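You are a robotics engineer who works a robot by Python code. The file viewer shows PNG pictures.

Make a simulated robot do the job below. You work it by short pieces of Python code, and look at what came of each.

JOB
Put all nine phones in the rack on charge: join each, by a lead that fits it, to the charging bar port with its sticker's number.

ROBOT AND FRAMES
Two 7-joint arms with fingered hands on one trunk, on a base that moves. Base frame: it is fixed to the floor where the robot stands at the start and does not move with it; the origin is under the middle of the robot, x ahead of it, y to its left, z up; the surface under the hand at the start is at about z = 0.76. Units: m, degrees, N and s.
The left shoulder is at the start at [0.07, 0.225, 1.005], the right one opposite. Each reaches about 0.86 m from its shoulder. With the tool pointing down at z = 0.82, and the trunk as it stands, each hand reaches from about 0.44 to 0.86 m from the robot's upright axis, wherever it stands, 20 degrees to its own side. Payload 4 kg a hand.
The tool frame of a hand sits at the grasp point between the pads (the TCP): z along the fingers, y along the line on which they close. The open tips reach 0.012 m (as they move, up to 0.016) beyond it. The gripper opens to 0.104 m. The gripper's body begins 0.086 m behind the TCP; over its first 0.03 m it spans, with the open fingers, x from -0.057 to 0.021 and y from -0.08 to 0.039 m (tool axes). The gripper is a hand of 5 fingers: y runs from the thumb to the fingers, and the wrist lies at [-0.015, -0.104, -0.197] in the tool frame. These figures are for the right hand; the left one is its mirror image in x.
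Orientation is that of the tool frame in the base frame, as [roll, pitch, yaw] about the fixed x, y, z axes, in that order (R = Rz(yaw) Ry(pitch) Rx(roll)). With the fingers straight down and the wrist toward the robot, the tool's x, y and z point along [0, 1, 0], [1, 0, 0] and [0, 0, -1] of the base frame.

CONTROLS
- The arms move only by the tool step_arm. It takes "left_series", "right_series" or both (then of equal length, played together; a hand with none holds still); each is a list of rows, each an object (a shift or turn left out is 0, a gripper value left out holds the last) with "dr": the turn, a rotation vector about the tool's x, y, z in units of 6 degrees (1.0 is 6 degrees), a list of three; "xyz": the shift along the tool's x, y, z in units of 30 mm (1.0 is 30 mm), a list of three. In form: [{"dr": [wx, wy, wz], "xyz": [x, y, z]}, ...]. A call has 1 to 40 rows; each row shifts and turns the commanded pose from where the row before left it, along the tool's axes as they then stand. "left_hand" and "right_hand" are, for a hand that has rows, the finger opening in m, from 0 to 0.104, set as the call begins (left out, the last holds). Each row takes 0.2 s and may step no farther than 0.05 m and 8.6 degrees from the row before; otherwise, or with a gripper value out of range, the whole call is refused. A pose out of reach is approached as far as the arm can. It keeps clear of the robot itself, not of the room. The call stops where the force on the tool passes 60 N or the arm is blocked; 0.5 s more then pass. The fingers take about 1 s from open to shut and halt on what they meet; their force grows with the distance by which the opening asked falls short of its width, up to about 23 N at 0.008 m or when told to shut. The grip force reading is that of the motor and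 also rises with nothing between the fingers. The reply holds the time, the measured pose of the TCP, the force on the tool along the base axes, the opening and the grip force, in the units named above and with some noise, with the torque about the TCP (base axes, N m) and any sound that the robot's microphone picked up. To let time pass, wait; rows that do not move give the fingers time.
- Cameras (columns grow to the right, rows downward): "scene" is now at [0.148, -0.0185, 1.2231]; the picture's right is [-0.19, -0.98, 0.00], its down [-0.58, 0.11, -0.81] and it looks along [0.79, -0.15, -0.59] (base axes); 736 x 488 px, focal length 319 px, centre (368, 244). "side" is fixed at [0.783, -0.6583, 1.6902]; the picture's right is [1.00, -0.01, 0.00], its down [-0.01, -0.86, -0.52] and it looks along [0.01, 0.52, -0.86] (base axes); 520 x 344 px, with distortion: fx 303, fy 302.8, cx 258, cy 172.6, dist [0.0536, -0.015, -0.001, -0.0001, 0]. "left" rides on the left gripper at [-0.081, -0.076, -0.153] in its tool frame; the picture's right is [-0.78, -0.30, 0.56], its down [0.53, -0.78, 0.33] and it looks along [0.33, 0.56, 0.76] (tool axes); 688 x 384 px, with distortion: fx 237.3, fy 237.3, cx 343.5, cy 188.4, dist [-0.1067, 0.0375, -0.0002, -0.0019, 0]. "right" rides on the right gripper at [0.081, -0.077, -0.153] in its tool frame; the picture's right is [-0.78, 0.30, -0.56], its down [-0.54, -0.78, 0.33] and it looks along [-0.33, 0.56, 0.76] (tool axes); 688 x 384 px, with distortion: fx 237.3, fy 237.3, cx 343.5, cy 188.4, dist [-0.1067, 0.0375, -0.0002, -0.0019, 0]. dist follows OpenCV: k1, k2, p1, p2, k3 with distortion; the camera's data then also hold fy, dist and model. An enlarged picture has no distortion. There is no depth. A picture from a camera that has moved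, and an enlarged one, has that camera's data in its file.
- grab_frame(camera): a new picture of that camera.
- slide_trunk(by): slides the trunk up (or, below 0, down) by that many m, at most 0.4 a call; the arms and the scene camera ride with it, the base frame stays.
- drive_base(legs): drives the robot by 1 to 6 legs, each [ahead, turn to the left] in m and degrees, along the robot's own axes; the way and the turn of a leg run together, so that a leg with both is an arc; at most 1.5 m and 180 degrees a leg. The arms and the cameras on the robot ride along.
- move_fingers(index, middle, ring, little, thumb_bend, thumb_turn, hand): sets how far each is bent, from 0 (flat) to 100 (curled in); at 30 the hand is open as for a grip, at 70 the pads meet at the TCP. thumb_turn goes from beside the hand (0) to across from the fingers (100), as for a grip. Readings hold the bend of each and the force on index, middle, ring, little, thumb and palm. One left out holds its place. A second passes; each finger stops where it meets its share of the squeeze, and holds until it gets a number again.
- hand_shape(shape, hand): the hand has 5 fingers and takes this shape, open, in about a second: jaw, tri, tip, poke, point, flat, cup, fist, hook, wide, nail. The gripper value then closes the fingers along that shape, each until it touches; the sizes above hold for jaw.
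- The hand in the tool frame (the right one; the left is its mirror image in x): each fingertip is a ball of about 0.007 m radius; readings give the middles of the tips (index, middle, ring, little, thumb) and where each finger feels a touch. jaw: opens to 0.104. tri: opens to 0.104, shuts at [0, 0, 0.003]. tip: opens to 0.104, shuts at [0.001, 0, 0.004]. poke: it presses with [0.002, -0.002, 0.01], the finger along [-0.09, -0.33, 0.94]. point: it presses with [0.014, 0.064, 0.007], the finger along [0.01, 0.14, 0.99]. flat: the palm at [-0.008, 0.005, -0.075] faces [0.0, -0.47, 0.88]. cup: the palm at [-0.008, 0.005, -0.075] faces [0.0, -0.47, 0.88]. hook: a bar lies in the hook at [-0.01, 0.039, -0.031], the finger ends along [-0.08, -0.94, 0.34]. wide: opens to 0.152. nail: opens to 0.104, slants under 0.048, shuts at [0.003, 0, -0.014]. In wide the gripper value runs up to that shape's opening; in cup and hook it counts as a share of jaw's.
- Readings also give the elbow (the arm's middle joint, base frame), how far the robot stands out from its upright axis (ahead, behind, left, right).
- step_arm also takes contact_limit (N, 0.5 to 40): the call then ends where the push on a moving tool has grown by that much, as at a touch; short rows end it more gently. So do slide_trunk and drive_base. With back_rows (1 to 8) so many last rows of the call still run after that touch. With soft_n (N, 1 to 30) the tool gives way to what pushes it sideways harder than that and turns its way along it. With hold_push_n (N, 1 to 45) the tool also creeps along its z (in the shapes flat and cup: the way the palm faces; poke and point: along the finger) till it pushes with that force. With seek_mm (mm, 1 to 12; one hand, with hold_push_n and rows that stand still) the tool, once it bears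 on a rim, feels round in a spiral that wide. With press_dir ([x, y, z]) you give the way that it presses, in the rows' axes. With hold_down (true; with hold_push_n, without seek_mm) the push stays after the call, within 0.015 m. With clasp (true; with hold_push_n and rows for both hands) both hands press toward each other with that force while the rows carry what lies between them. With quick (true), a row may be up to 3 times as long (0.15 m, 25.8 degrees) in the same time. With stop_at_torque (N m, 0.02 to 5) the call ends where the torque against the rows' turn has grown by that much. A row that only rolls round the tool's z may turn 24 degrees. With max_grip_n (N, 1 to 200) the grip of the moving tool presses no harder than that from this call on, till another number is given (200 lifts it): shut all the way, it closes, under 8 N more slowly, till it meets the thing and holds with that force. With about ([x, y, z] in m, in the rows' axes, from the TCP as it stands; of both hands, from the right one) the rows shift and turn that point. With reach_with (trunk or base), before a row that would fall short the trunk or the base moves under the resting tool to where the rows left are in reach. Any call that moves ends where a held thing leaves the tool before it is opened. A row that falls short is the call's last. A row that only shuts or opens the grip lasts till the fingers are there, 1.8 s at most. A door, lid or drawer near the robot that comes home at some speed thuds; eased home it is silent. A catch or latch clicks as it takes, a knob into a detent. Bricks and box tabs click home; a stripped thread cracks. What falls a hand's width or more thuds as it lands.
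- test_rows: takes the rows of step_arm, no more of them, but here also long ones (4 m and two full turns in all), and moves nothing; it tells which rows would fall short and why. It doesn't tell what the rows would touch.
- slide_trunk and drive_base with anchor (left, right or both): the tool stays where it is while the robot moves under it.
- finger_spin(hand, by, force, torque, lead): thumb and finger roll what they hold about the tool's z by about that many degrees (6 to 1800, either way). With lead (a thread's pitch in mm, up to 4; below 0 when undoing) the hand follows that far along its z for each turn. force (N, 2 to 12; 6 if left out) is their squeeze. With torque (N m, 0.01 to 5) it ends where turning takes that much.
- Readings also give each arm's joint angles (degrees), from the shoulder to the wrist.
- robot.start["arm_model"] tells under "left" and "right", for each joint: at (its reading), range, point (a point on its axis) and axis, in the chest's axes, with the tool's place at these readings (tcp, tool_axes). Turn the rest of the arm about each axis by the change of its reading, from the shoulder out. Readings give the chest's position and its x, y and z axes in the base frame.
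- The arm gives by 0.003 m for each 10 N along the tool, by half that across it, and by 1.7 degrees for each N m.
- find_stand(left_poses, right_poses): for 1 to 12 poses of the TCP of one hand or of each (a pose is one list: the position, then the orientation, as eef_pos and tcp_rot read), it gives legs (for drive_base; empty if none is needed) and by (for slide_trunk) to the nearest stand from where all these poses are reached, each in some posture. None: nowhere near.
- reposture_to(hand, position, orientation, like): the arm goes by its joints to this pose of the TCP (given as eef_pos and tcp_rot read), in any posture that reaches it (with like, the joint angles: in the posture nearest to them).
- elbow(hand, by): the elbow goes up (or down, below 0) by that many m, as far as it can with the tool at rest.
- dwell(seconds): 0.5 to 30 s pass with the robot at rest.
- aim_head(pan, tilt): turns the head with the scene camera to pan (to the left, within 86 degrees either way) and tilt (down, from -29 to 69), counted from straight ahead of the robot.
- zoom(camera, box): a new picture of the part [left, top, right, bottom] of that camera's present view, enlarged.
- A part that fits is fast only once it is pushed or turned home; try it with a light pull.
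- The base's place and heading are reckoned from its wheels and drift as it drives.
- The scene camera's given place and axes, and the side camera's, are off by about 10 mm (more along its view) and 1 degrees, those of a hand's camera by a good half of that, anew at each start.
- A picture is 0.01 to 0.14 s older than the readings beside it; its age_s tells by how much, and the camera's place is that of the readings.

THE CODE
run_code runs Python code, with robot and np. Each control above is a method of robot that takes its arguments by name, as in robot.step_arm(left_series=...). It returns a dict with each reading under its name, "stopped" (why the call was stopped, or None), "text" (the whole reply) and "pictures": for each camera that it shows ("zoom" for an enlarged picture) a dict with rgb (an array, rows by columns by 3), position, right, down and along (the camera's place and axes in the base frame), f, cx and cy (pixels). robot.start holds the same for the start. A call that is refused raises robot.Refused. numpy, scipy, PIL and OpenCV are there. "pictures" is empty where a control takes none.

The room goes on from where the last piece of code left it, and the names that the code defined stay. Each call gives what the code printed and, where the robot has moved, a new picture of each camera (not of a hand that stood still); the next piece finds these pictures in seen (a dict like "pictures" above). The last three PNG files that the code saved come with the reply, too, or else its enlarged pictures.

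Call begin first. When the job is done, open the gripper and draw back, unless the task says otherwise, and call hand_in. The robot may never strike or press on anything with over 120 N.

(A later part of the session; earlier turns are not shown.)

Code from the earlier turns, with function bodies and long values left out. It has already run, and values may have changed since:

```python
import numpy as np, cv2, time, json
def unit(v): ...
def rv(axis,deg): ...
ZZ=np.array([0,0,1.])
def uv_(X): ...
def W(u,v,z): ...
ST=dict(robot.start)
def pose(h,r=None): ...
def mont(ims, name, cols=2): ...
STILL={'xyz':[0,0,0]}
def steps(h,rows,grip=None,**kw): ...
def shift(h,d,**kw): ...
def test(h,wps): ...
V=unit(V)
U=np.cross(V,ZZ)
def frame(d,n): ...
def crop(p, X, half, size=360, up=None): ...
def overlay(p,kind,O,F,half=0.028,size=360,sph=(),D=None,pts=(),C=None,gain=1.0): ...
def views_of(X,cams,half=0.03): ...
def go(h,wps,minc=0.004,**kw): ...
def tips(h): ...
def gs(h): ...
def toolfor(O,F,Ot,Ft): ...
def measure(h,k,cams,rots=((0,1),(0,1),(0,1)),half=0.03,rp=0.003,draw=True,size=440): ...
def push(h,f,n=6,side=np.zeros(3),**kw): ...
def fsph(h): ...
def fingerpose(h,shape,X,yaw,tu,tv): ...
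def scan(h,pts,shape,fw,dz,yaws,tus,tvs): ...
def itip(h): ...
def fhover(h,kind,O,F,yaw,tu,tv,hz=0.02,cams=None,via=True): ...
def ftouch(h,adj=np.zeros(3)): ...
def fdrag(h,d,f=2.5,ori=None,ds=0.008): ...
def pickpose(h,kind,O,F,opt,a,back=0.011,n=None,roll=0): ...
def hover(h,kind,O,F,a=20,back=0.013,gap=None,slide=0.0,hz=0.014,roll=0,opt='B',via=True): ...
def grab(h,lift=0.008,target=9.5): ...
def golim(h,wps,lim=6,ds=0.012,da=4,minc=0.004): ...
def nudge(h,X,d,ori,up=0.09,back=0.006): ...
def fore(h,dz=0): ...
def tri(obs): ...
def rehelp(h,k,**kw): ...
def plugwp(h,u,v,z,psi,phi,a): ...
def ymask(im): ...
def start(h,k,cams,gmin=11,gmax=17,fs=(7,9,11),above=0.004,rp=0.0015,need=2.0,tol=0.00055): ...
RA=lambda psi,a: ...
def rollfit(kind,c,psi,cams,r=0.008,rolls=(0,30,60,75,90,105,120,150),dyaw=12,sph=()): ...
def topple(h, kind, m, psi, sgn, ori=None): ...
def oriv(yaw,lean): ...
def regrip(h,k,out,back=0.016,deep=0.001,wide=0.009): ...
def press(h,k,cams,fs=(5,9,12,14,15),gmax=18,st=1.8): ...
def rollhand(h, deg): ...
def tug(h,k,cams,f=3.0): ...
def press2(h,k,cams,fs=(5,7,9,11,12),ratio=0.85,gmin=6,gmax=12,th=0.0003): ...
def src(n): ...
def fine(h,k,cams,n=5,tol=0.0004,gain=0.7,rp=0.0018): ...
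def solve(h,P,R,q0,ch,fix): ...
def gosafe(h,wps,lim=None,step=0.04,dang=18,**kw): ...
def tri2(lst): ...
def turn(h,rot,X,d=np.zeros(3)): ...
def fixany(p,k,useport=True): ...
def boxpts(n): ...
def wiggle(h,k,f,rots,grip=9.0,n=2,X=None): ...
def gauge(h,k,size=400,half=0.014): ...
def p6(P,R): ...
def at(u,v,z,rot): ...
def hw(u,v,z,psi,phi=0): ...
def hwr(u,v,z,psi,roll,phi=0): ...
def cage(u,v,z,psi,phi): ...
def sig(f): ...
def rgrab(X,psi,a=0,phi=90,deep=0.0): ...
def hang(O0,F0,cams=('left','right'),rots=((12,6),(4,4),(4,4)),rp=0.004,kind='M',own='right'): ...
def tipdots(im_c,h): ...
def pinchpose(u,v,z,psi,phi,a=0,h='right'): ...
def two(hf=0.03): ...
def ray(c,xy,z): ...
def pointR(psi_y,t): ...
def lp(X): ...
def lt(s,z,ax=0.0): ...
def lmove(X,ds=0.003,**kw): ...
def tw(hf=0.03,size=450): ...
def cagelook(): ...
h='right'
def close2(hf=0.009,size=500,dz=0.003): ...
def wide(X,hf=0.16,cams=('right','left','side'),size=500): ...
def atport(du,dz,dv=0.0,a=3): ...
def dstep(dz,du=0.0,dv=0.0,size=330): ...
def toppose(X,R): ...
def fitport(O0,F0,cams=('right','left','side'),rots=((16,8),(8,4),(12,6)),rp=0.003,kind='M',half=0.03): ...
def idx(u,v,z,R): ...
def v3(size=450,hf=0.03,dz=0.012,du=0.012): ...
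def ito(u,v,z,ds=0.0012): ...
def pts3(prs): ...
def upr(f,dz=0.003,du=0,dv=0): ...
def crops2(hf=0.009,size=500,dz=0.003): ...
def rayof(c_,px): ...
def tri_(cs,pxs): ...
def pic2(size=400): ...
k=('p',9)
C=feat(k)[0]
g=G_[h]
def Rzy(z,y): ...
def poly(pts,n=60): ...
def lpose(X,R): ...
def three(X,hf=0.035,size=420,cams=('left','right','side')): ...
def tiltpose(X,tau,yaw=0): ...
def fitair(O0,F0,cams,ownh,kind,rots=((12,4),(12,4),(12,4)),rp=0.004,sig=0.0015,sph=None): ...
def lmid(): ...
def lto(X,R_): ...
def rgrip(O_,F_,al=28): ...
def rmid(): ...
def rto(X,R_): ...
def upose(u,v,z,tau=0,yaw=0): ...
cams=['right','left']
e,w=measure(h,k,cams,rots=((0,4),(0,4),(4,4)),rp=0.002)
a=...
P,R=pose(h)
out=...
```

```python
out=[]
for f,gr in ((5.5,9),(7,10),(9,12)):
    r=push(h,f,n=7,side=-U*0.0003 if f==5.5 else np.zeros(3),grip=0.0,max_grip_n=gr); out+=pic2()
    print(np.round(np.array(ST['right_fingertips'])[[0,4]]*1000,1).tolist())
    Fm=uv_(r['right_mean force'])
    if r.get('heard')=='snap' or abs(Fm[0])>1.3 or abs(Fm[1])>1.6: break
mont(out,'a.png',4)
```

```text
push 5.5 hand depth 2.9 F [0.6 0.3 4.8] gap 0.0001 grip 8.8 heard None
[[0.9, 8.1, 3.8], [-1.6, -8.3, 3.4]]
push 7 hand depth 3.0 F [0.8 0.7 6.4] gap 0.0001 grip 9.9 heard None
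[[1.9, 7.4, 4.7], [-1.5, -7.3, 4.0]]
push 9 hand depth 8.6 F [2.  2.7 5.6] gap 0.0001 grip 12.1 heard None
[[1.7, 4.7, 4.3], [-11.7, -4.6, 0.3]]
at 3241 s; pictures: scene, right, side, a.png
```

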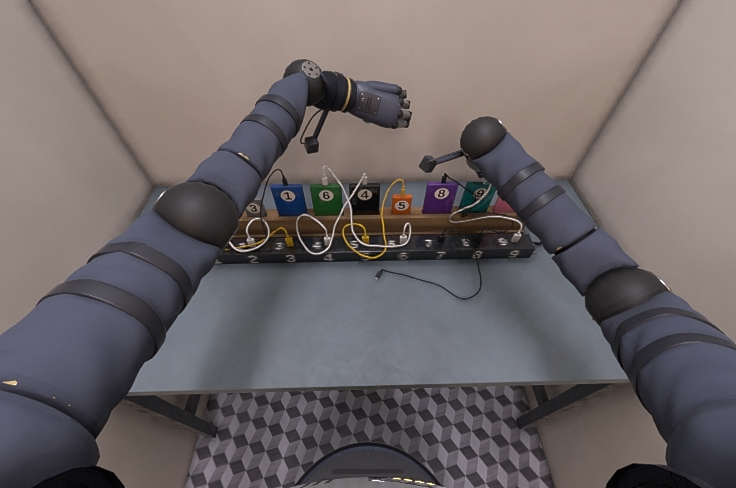

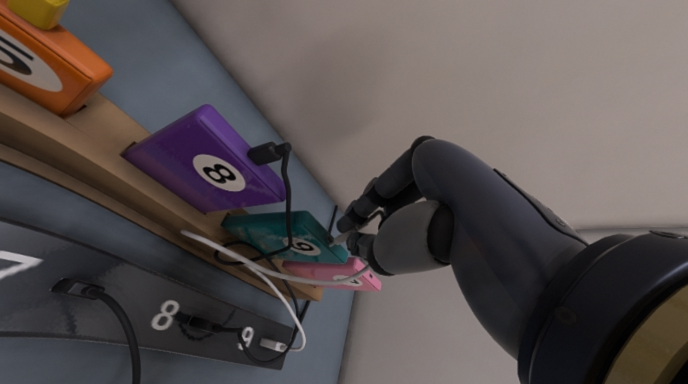

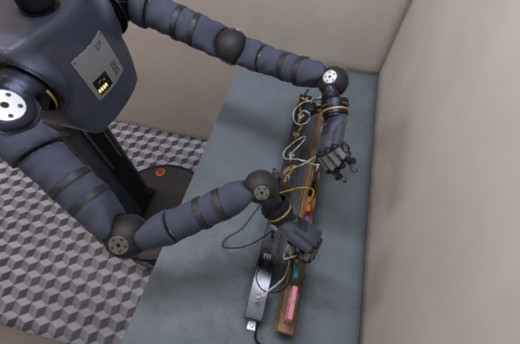

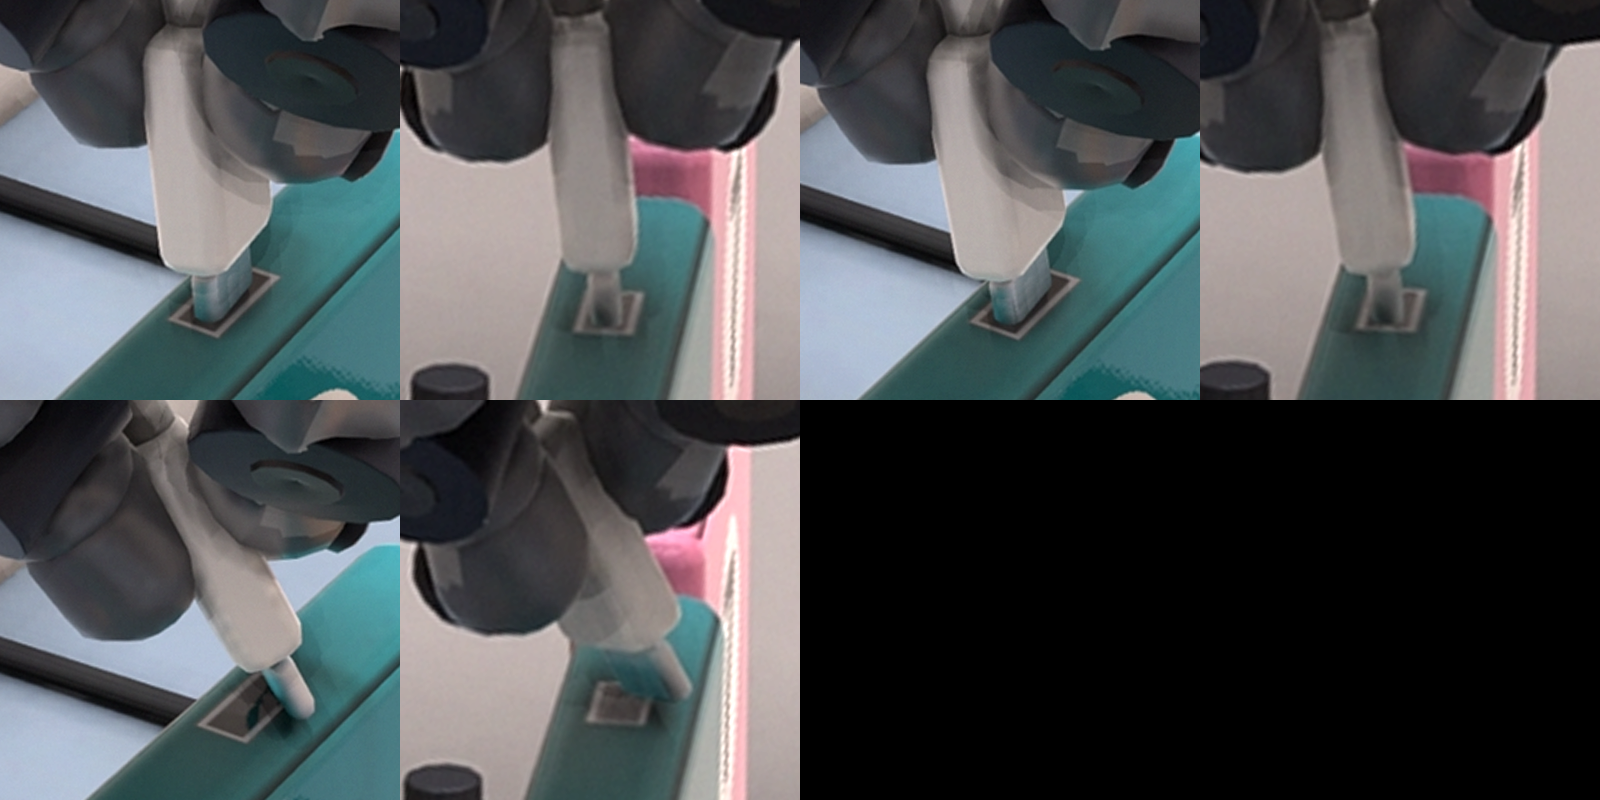

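```python
shift(h,ZZ*0.004,ds=0.001); gs(h)
shift(h,ZZ*0.008,ds=0.002); gs(h); out=pic2()
r=steps(h,[STILL]*4,grip=0.0,max_grip_n=6); gs(h)
X=C+ZZ*0.025
out+=three(X,hf=0.025,size=400,cams=('right','left'))
mont(out,'a.png',4)
```

```text
gap 0.0001 motor 12.0 ff [17.2, 0.0, 0.0, 0.0, 15.0] tips [0.0021, 0.004, 0.0039] [-0.0117, -0.0046, 0.0003] touch ([-0.0013, 0.0025, 0.0047], [-0.0054, -0.0018, 0.0006]) F [3.0, 2.4, 3.2] z 0.9389
gap 0.0001 motor 11.7 ff [15.9, 0.1, 0.0, 0.1, 15.6] tips [0.0021, 0.004, 0.0039] [-0.0117, -0.0046, 0.0003] touch ([-0.0004, 0.0026, 0.0033], [-0.0062, -0.0023, 0.0025]) F [-0.7, -0.3, -0.3] z 0.945
gap 0.0001 motor 6.0 ff [11.7, 0.0, 0.1, 0.1, 11.4] tips [0.0031, 0.0037, 0.0041] [-0.0098, -0.0056, 0.0013] touch ([-0.0007, 0.0022, 0.0037], [-0.0051, -0.003, 0.0026]) F [0.0, 0.0, 0.7] z 0.945
at 3245 s; pictures: scene, right, side, a.png
```

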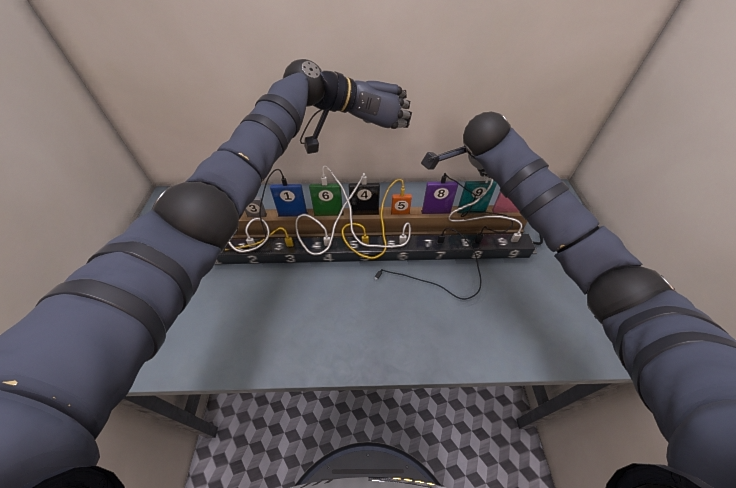

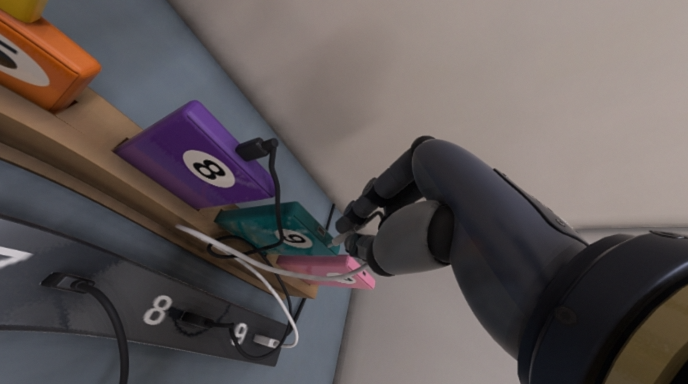

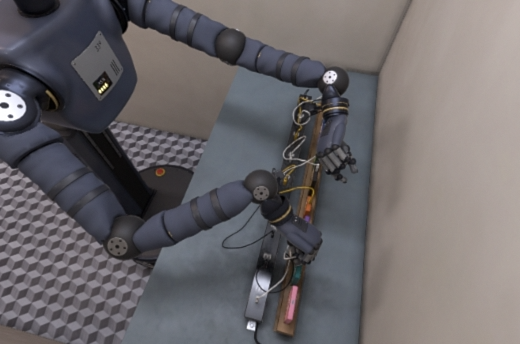

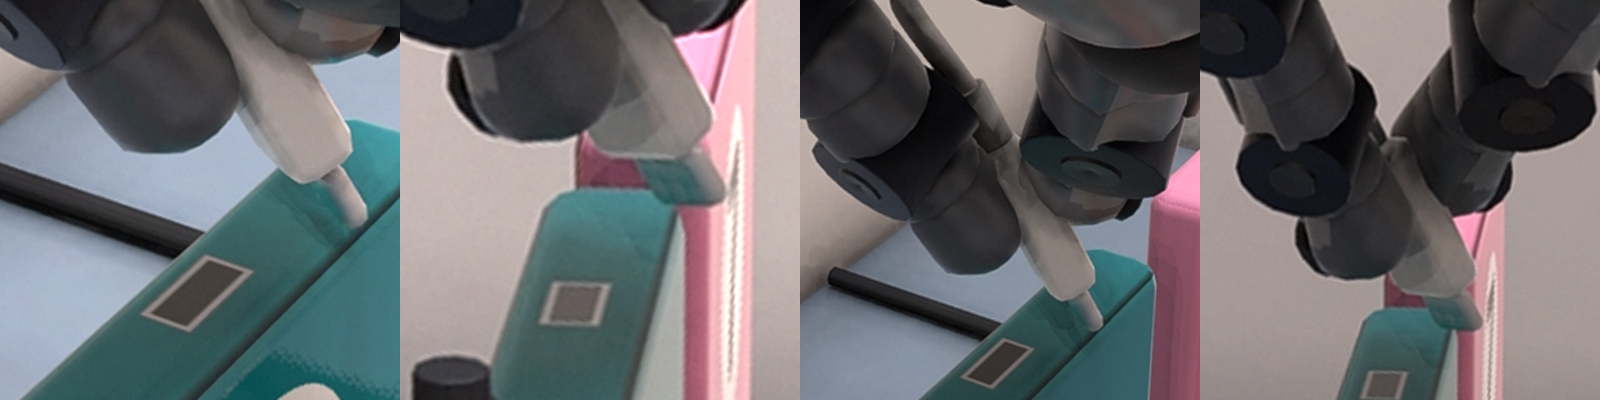

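```python
P,R=pose(h)
gosafe(h,[(P+ZZ*0.04,R),(P+W(-0.06,0.04,0.06),R),(P+W(-0.16,0.06,0.05),R)],ds=0.012); gs(h)
out=[]
def ownpic(size=400,hf=0.022):
    P,R=pose(h); X=P+R@np.array([0.003,0,0.01]); return three(X,hf=hf,size=size,cams=('right','side'))
out+=ownpic()
for gr in (4.5,3.2):
    r=steps(h,[STILL]*5,grip=0.0,max_grip_n=gr); gs(h); out+=ownpic()
    if ST['right_fingertips'][4][0]>-0.003: break
mont(out,'a.png',4)
```

```text
wp [ 0.9761 -0.2282  0.9844] elbow [ 0.6045 -0.3017  1.0482] [ 56.  25. -41.  81.   9. -86.  19.] (0.091, 'pip_i', 'ph9')
wp [ 0.9167 -0.1862  1.0045] elbow [ 0.5954 -0.3027  1.0334] [ 54.  24. -42.  96.   8. -99.  22.] (0.1123, 'pip_i', 'ph8')
wp [ 0.816  -0.1666  0.9973] elbow [ 0.5621 -0.3181  1.0079] [  45.   28.  -43.  119.    6. -113.   29.] (0.1548, 'pip_i', 'ph8')
gap 0.0001 motor 5.7 ff [10.1, 0.0, 0.0, 0.1, 9.9] tips [0.0014, 0.0046, 0.0036] [-0.0077, -0.0068, 0.0019] touch ([-0.0014, 0.0028, 0.0042], [-0.0057, -0.003, 0.0034]) F [-0.4, 0.4, -0.5] z 0.9973
gap 0.0001 motor 4.2 ff [8.2, 0.1, 0.0, 0.0, 8.1] tips [0.0007, 0.0064, 0.0033] [-0.0073, -0.0081, 0.0031] touch ([-0.0008, 0.0024, 0.0043], [-0.0051, -0.0026, 0.0031]) F [0.3, -0.2, -0.5] z 0.9969
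gap 0.0001 motor 3.1 ff [6.9, 0.0, 0.0, 0.0, 6.9] tips [0.0007, 0.0057, 0.0046] [-0.0062, -0.0091, 0.0031] touch ([0.0002, 0.0025, 0.005], [-0.0035, -0.003, 0.0033]) F [0.3, -0.7, -0.4] z 0.9969
at 3255 s; pictures: scene, right, side, a.png
```

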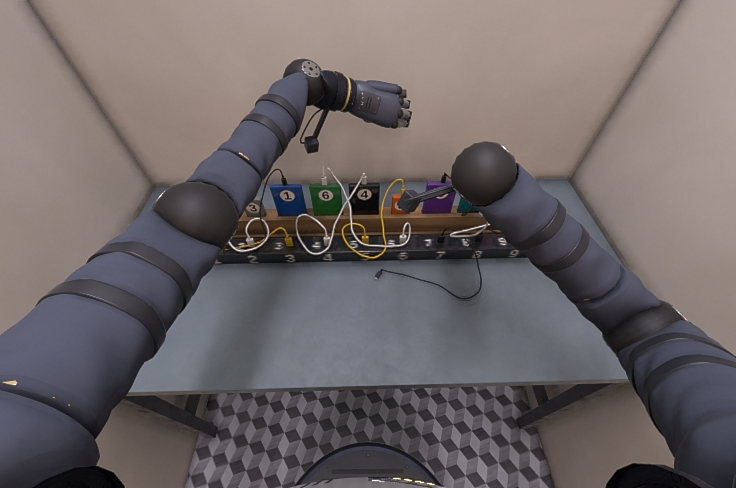

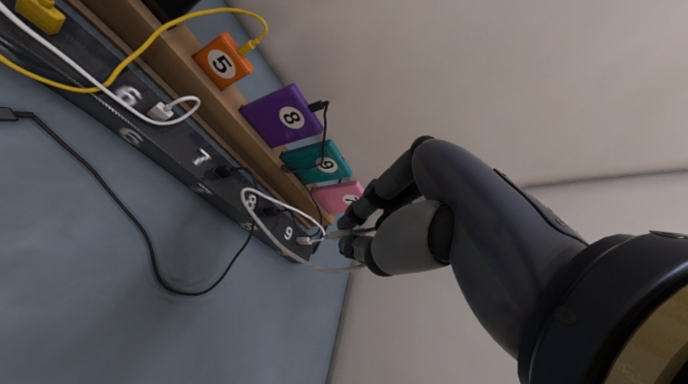

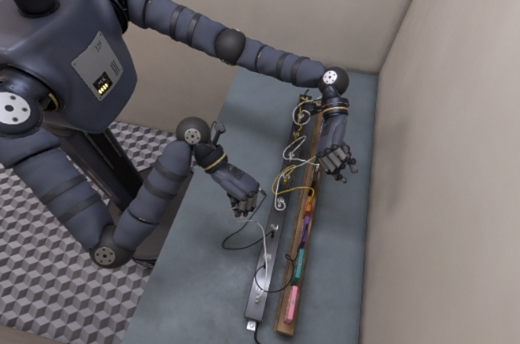

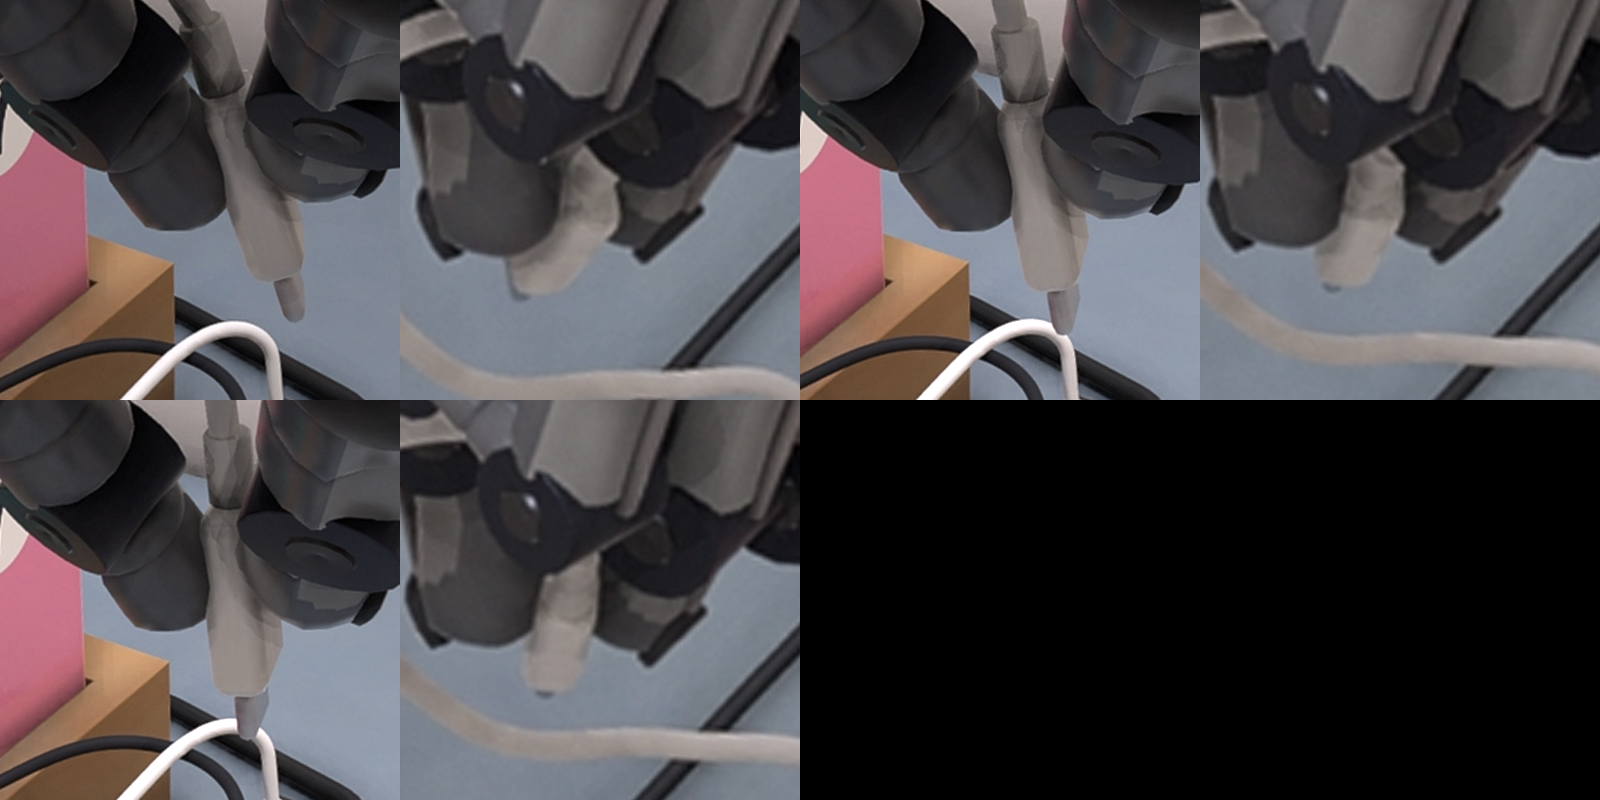

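```python
out=[]
for gr in (2.0,1.2):
    r=steps(h,[STILL]*6,grip=0.0,max_grip_n=gr); gs(h); out+=ownpic()
    if ST['right_fingertips'][4][0]>-0.002 or ST['right_finger forces'][0]<2.5: break
mont(out,'a.png',4)
```

```text
gap 0.0001 motor 1.9 ff [8.1, 0.0, 0.0, 0.0, 8.1] tips [0.0013, 0.003, 0.0045] [-0.0057, -0.011, 0.0038] touch ([0.0002, -0.0008, 0.004], [-0.0044, -0.0061, 0.0042]) F [0.1, -0.4, -0.8] z 0.9969
gap 0.0001 motor 1.3 ff [6.6, 0.0, 0.1, 0.0, 6.6] tips [0.0018, 0.0016, 0.0031] [-0.0044, -0.011, 0.0046] touch ([-0.0008, -0.0026, 0.0043], [-0.003, -0.0083, 0.0028]) F [0.1, 0.7, 0.8] z 0.9968
at 3258 s; pictures: scene, side, a.png
```

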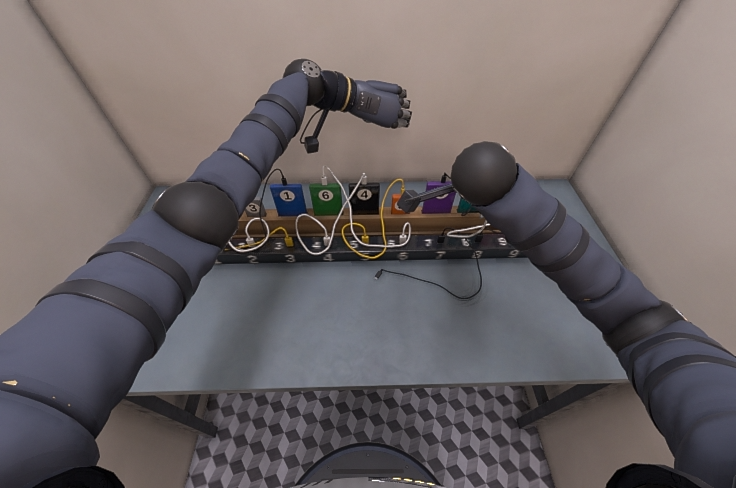

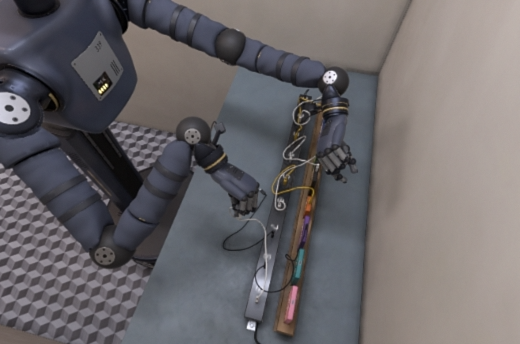

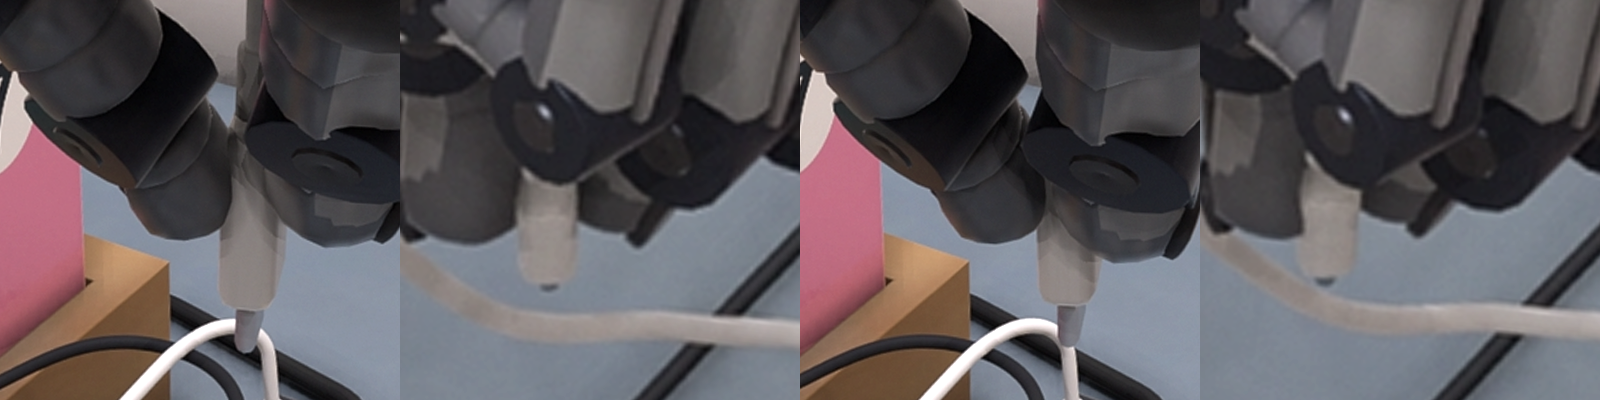

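```python
P,R=pose(h); O0=P+R@g['Ot']; F0=R@g['Ft']
tm=tips(h)[[0,4]].mean(0); F0=rv(ZZ,22)@F0; O0=tm+F0[:,0]*0.018
O2,F2,vv=fitair(O0,F0,('right','side'),'right','C',rots=((24,6),(16,4),(16,4)),rp=0.004,sph=fsph(h))
Ot2=R.T@(O2-P); Ft2=R.T@F2; print(np.round(Ft2,2))
mont([overlay(p,'C',O2,F2,0.022,450,gain=1.5,pts=tips('right')[[0,4]]) for p in vv],'a.png',4)
def hpose(X,tau,roll,Ot_,Ft_):
    Fn=rv(V,roll)@rv(U,tau)@frame(-ZZ,-U); return toolfor(X,Fn,Ot_,Ft_),Fn
Xh=W(0.77,-0.12,1.0)
for roll in (0,20,40):
    (Pn,Rn),Fn=hpose(Xh,88,roll,Ot2,Ft2)
    print(roll,'R',test(h,[hpose(W(0.79,-0.14,1.0),45,roll/2,Ot2,Ft2)[0],(Pn,Rn)])[:90].replace('\n',' '),np.round(uv_(Rn[:,1]),2),np.round(uv_(Rn[:,2]),2))
    Rl4=Rzy(-Fn[:,0],-Fn[:,1]); Ph,Rh=pose('left')
    print('   L',np.round(uv_(Rl4[:,1]),2),test('left',[(W(0.90,0.02,1.10),Rh),(W(0.80,0.0,1.06),Rzy(W(0.22,-0.94,-0.26),ZZ)),(Xh+V*0.07,Rl4),(Xh,Rl4)])[:140].replace('\n',' '))
```

```text
fit [(120, 0.43), (30, 0.0)] [[0.0, 0.0], [0.0, 0.0]] O [ 0.8165 -0.1614  0.9743] d [ 0.2   0.25 -0.95] w [ 0.06 -0.97 -0.24] n [-0.98 -0.   -0.21]
   left tips in plug frame [[8.8, -120.4, -229.5], [19.3, -149.4, -248.1]]
   right tips in plug frame [[-18.8, -0.3, -5.6], [-23.2, 4.9, 6.8]]
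[[ 0.65 -0.75  0.05]
 [ 0.12  0.04 -0.99]
 [ 0.75  0.66  0.11]]
0 R every row is in reach right fingertips at the last pose, as now bent (base frame): [[0.718 [ 0.99  0.11 -0.04] [-0.11  0.72 -0.68]
   L [0.   0.03 1.  ] every row is in reach left fingertips at the last pose, as now bent (base frame): [[0.716, -0.308, 1.017], [0.737, -0.261, 0.993], [0.755, -
20 R every row is in reach right fingertips at the last pose, as now bent (base frame): [[0.718 [ 0.92  0.11 -0.38] [-0.34  0.72 -0.6 ]
   L [0.34 0.03 0.94] every row is in reach left fingertips at the last pose, as now bent (base frame): [[0.722, -0.309, 1.016], [0.735, -0.261, 0.991], [0.75, -0
40 R every row is in reach right fingertips at the last pose, as now bent (base frame): [[0.717 [ 0.74  0.11 -0.67] [-0.52  0.72 -0.45]
   L [0.64 0.03 0.77] every row is in reach left fingertips at the last pose, as now bent (base frame): [[0.728, -0.311, 1.013], [0.732, -0.26, 0.989], [0.744, -0
at 3267 s; pictures: scene, side, a.png
```

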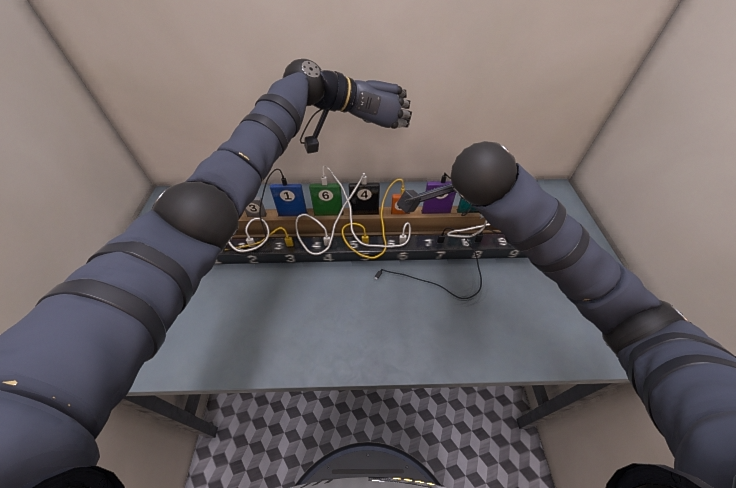

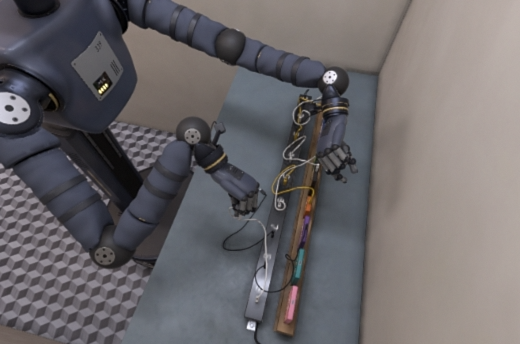

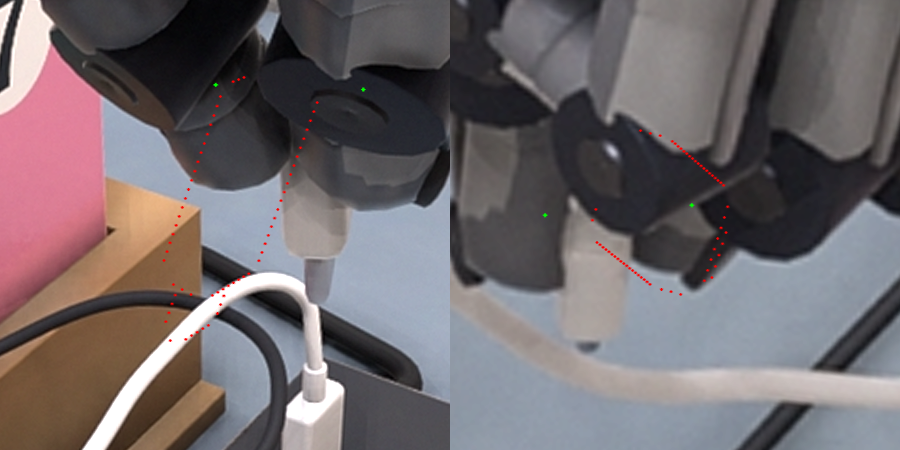

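```python
P,R=pose(h); Ot2=R.T@(O0-P); Ft2=R.T@F0
(Pn,Rn),Fn=hpose(Xh,88,15,Ot2,Ft2); Rl4=Rzy(-Fn[:,0],-Fn[:,1]); print(np.round(uv_(Rn[:,1]),2),np.round(uv_(Rn[:,2]),2))
gosafe(h,[hpose(W(0.79,-0.15,1.0),45,7,Ot2,Ft2)[0],(Pn,Rn)],ds=0.012); gs(h)
Ph,Rh=pose('left')
gosafe('left',[(W(0.92,0.04,1.10),Rh),(W(0.80,0.02,1.06),Rzy(W(0.22,-0.94,-0.26),ZZ)),(Xh+V*0.06,Rl4)]); gs(h)
mont(three(Xh-V*0.008,hf=0.025,size=450,cams=('left','right','scene','side')),'a.png',4)
```

```text
[ 0.79 -0.09 -0.6 ] [-0.23  0.87 -0.43]
wp [ 0.7951 -0.1635  1.0165] elbow [ 0.5542 -0.3731  1.0508] [  50.   39.  -31.  110.   54. -109.   66.] (0.1417, 'forearm0.0', 'wallR')
wp [ 0.7751 -0.1428  0.9993] elbow [ 0.4636 -0.4054  1.0051] [ 27.  45. -13. 107.  83. -83.  71.] (0.1116, 'forearm0.0', 'wallR')
gap 0.0001 motor 1.5 ff [5.6, 0.0, 0.1, 0.1, 5.7] tips [0.0018, 0.0011, 0.0039] [-0.0041, -0.0109, 0.0047] touch ([0.0006, -0.0015, 0.0045], [-0.0028, -0.0084, 0.0053]) F [-0.2, -0.3, -0.7] z 0.9993
wp [0.9191 0.0388 1.0985] elbow [0.6268 0.3891 1.0656] [ 60.  23. -41.  88.  86. -61. -99.] (0.202, 'thenar', 'ph6')
wp [0.7999 0.0207 1.0581] elbow [0.4959 0.3506 0.9174] [ 23.  15. -22.  96. 124. -48. -81.] (0.1183, 'forearm0.0', 'table')
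wp [ 0.7695 -0.0613  1.0008] elbow [0.4707 0.2596 0.8993] [ 18.  -1. -24.  75. 139. -60. -93.] (0.0793, 'forearm0.4', 'table')
gap 0.0001 motor 1.1 ff [5.7, 0.0, 0.0, 0.0, 5.7] tips [0.0018, 0.0011, 0.0039] [-0.0041, -0.0109, 0.0047] touch ([0.0001, -0.0018, 0.0044], [-0.0031, -0.0088, 0.005]) F [0.8, 0.2, 0.2] z 0.9993
at 3291 s; pictures: scene, right, left, side, a.png
```

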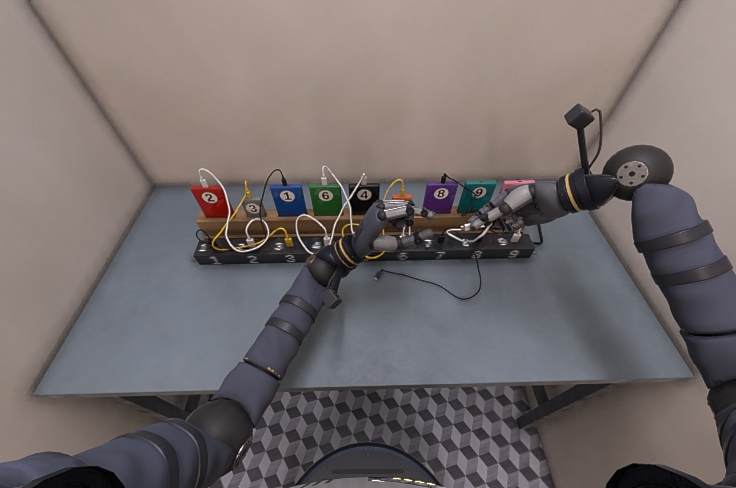

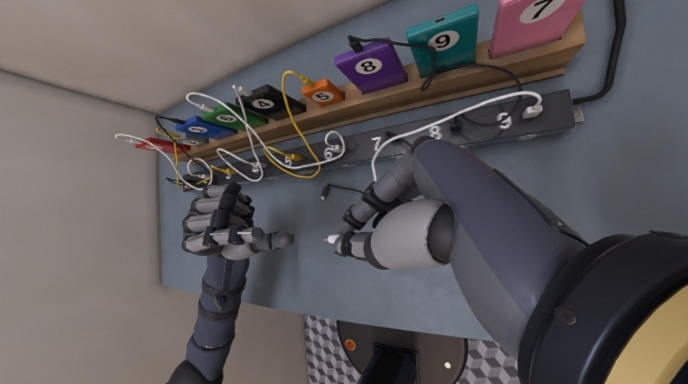

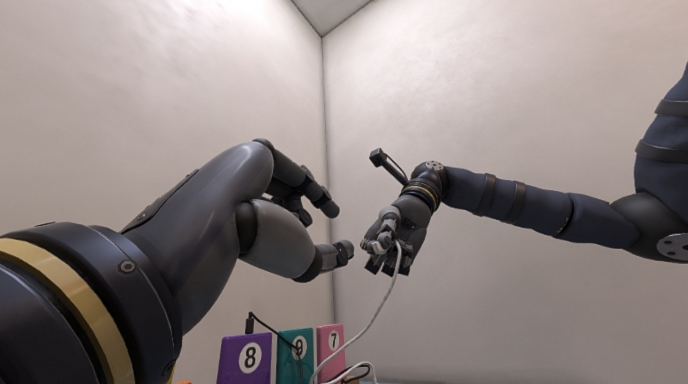

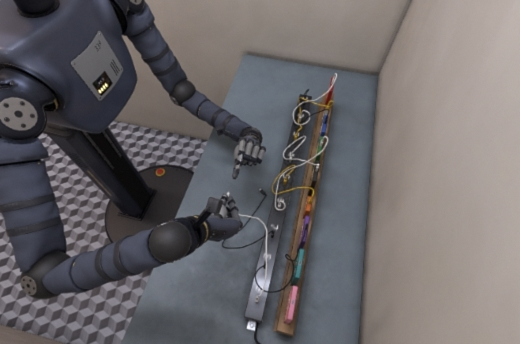

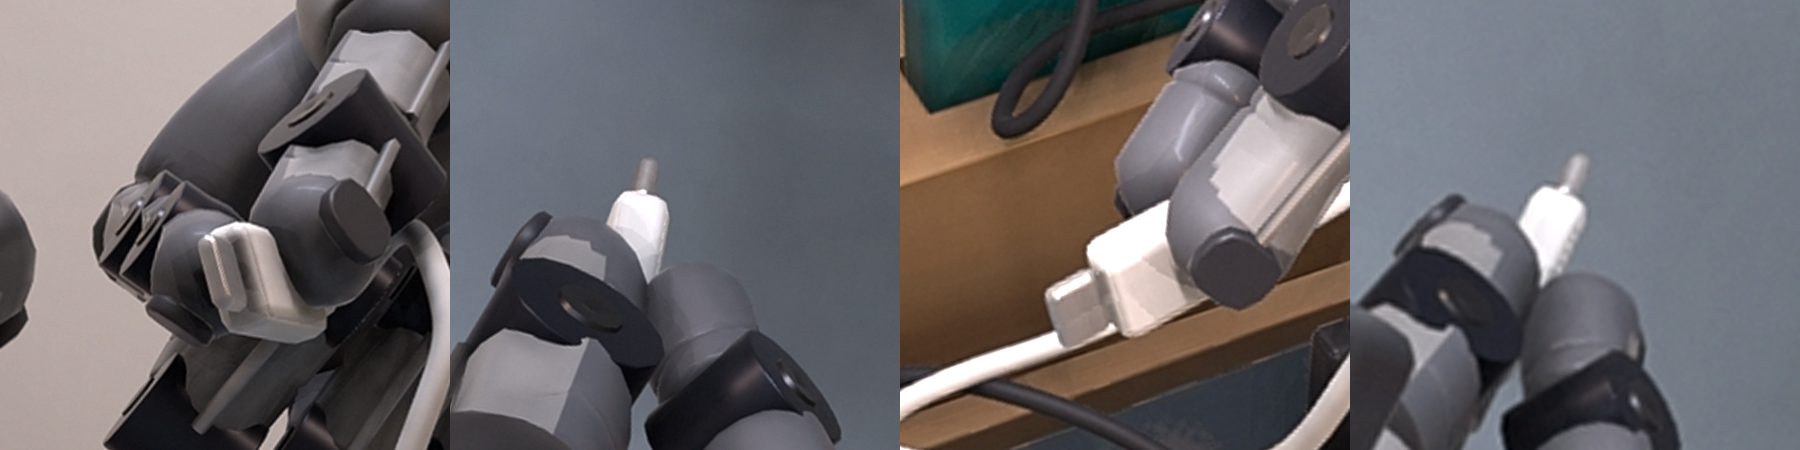

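```python
X=Xh-V*0.008; cs=[crop(p,X,0.025,450) for p in views_of(X,['left','right','scene','side'],0.035)]
T_,e=tri_(cs,[(212,272),(197,160),(158,318),(230,158)]); print(uv_(T_),e)
S_,e=tri_(cs[1:],[(191,195),(205,292),(217,192)]); print(uv_(S_),e)
d0=unit(T_-S_); print(uv_(d0),np.linalg.norm(T_-S_))
F0=frame(d0,-U+ZZ*0.4); O0=T_-d0*0.0065
O2,F2,vv=fitair(O0,F0,('left','right','scene','side'),'left','C',rots=((16,4),(16,4),(16,4)),rp=0.003,sph=fsph(h))
mont([overlay(p,'C',O2,F2,0.022,450,gain=1.3,pts=tips('right')[[0,4]]) for p in vv],'a.png',4)
```

```text
[ 0.7653 -0.1169  0.9931] [1.6, 1.53, 1.12, 0.1]
[ 0.7655 -0.1229  0.996 ] [0.73, 0.41, 0.95]
[-0.0342  0.8996 -0.4353] 0.006594308660871461
fit [(108, 0.57), (52, 0.65), (71, 0.75), (58, 0.62)] [[-0.0, 0.0], [-0.3, 1.3], [2.5, 1.0], [-2.0, -1.1]] O [ 0.764  -0.1254  0.9949] d [-0.09  0.96 -0.26] w [-0.16 -0.27 -0.95] n [-0.98 -0.04  0.18]
   left tips in plug frame [[51.9, -40.3, -7.6], [61.4, -5.6, -5.4]]
   right tips in plug frame [[-14.9, -1.5, -11.0], [-15.5, -1.8, 2.4]]
at 3291 s; pictures: a.png
```

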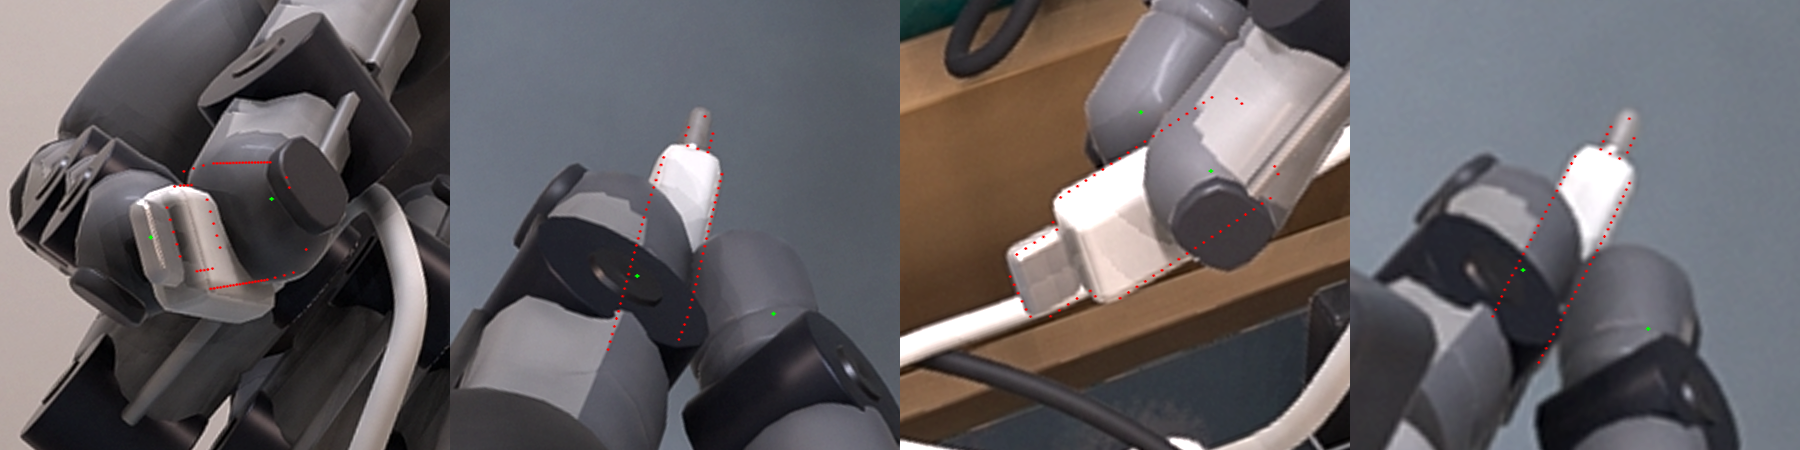

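```python
turn(h,(15,0,0),O2,ZZ*0.008); Q=rv(U,15); F2=Q@F2; O2=O2+ZZ*0.008; gs(h)
steps('left',[STILL]*3,grip=0.018)
Rl4=Rzy(-F2[:,0],-F2[:,1]); print(np.round(uv_(Rl4[:,1]),2),np.round(uv_(Rl4[:,2]),2))
go('left',[lto(O2+F2[:,0]*0.05,Rl4),lto(O2+F2[:,0]*0.022,Rl4)],ds=0.008); steps('left',[STILL]*2)
O2,F2,vv=fitair(O2,F2,('left','right','scene','side'),'left','C',rots=((12,4),(12,4),(12,4)),rp=0.003,sig=0.003)
mont([overlay(p,'C',O2,F2,0.026,450,gain=1.3,pts=tips('left')[[0,4]]) for p in vv],'a.png',4)
```

```text
gap 0.0001 motor 1.1 ff [5.6, 0.0, 0.0, 0.0, 5.7] tips [0.0018, 0.0011, 0.0039] [-0.0041, -0.0109, 0.0047] touch ([-0.0001, -0.0015, 0.0049], [-0.0036, -0.0077, 0.005]) F [0.3, 0.0, 0.7] z 1.0039
[0.16 0.02 0.99] [ 0.09 -1.    0.  ]
fit [(113, 0.65), (48, 0.75), (95, 0.84), (78, 0.65)] [[-0.0, -0.0], [2.0, -0.1], [0.9, 2.0], [-0.5, 0.2]] O [ 0.7647 -0.124   1.0003] d [-0.1   0.99  0.12] w [-0.22  0.1  -0.97] n [-0.97 -0.12  0.21]
   left tips in plug frame [[22.4, -14.5, 0.7], [20.4, 17.6, -1.6]]
   right tips in plug frame [[-15.9, -7.3, -8.0], [-16.1, -7.1, 5.4]]
at 3297 s; pictures: scene, right, left, side, a.png
```

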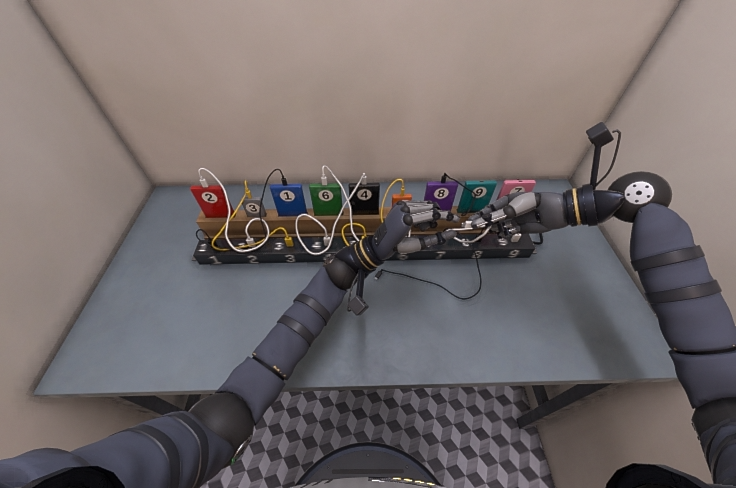

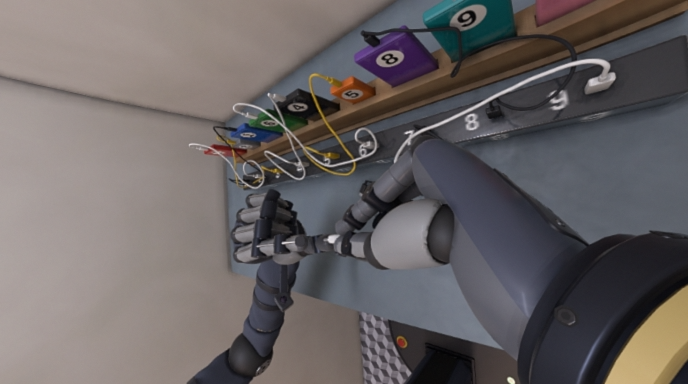

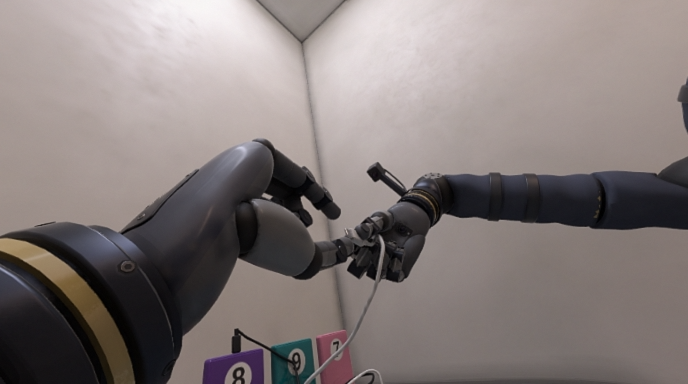

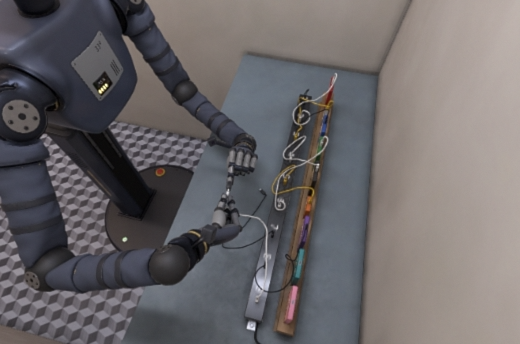

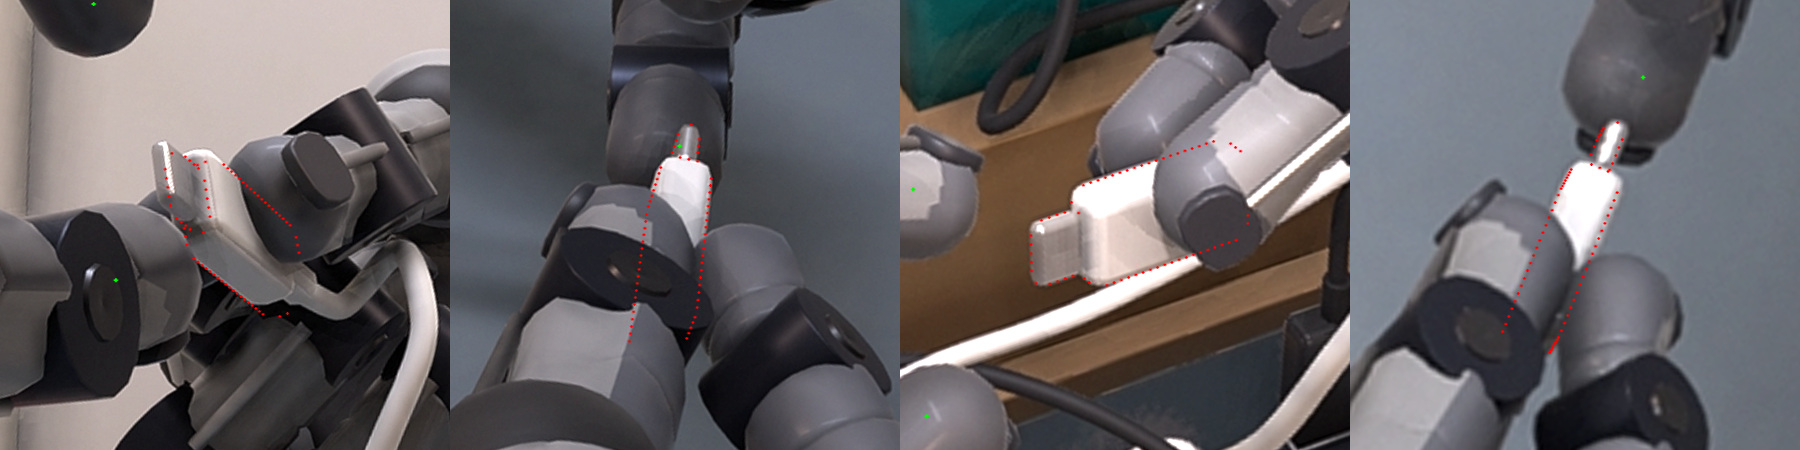

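```python
steps('left',[STILL]*3,grip=0.0145)
Rl4=Rzy(-F2[:,0],-F2[:,1]); 
go('left',[lto(O2+F2[:,0]*0.018,Rl4),lto(O2+F2[:,0]*0.005,Rl4)],ds=0.003,da=2); steps('left',[STILL]*2); print(ST['left_finger forces'],ST['right_finger forces'])
O2,F2,vv=fitair(O2,F2,('left','right','scene','side'),'left','C',rots=((8,4),(8,4),(8,4)),rp=0.002,sig=0.002)
mont([overlay(p,'C',O2,F2,0.024,480,gain=1.3,pts=tips('left')[[0,4]]) for p in vv],'a.png',4)
```

```text
[0.0, 0.1, 0.1, 0.0, 0.0, 0.0] [5.7, 0.0, 0.0, 0.0, 5.6, 0.1]
fit [(71, 0.62), (40, 0.62), (86, 0.74), (41, 0.66)] [[-0.0, -0.0], [0.9, -0.3], [-0.1, 1.1], [-0.2, 0.7]] O [ 0.7656 -0.1232  1.0006] d [-0.07  0.99  0.08] w [-0.16  0.07 -0.99] n [-0.99 -0.08  0.15]
   left tips in plug frame [[3.1, -16.0, -0.3], [5.6, 13.2, 2.0]]
   right tips in plug frame [[-16.6, -5.9, -8.1], [-17.3, -6.5, 5.3]]
at 3301 s; pictures: scene, left, side, a.png
```

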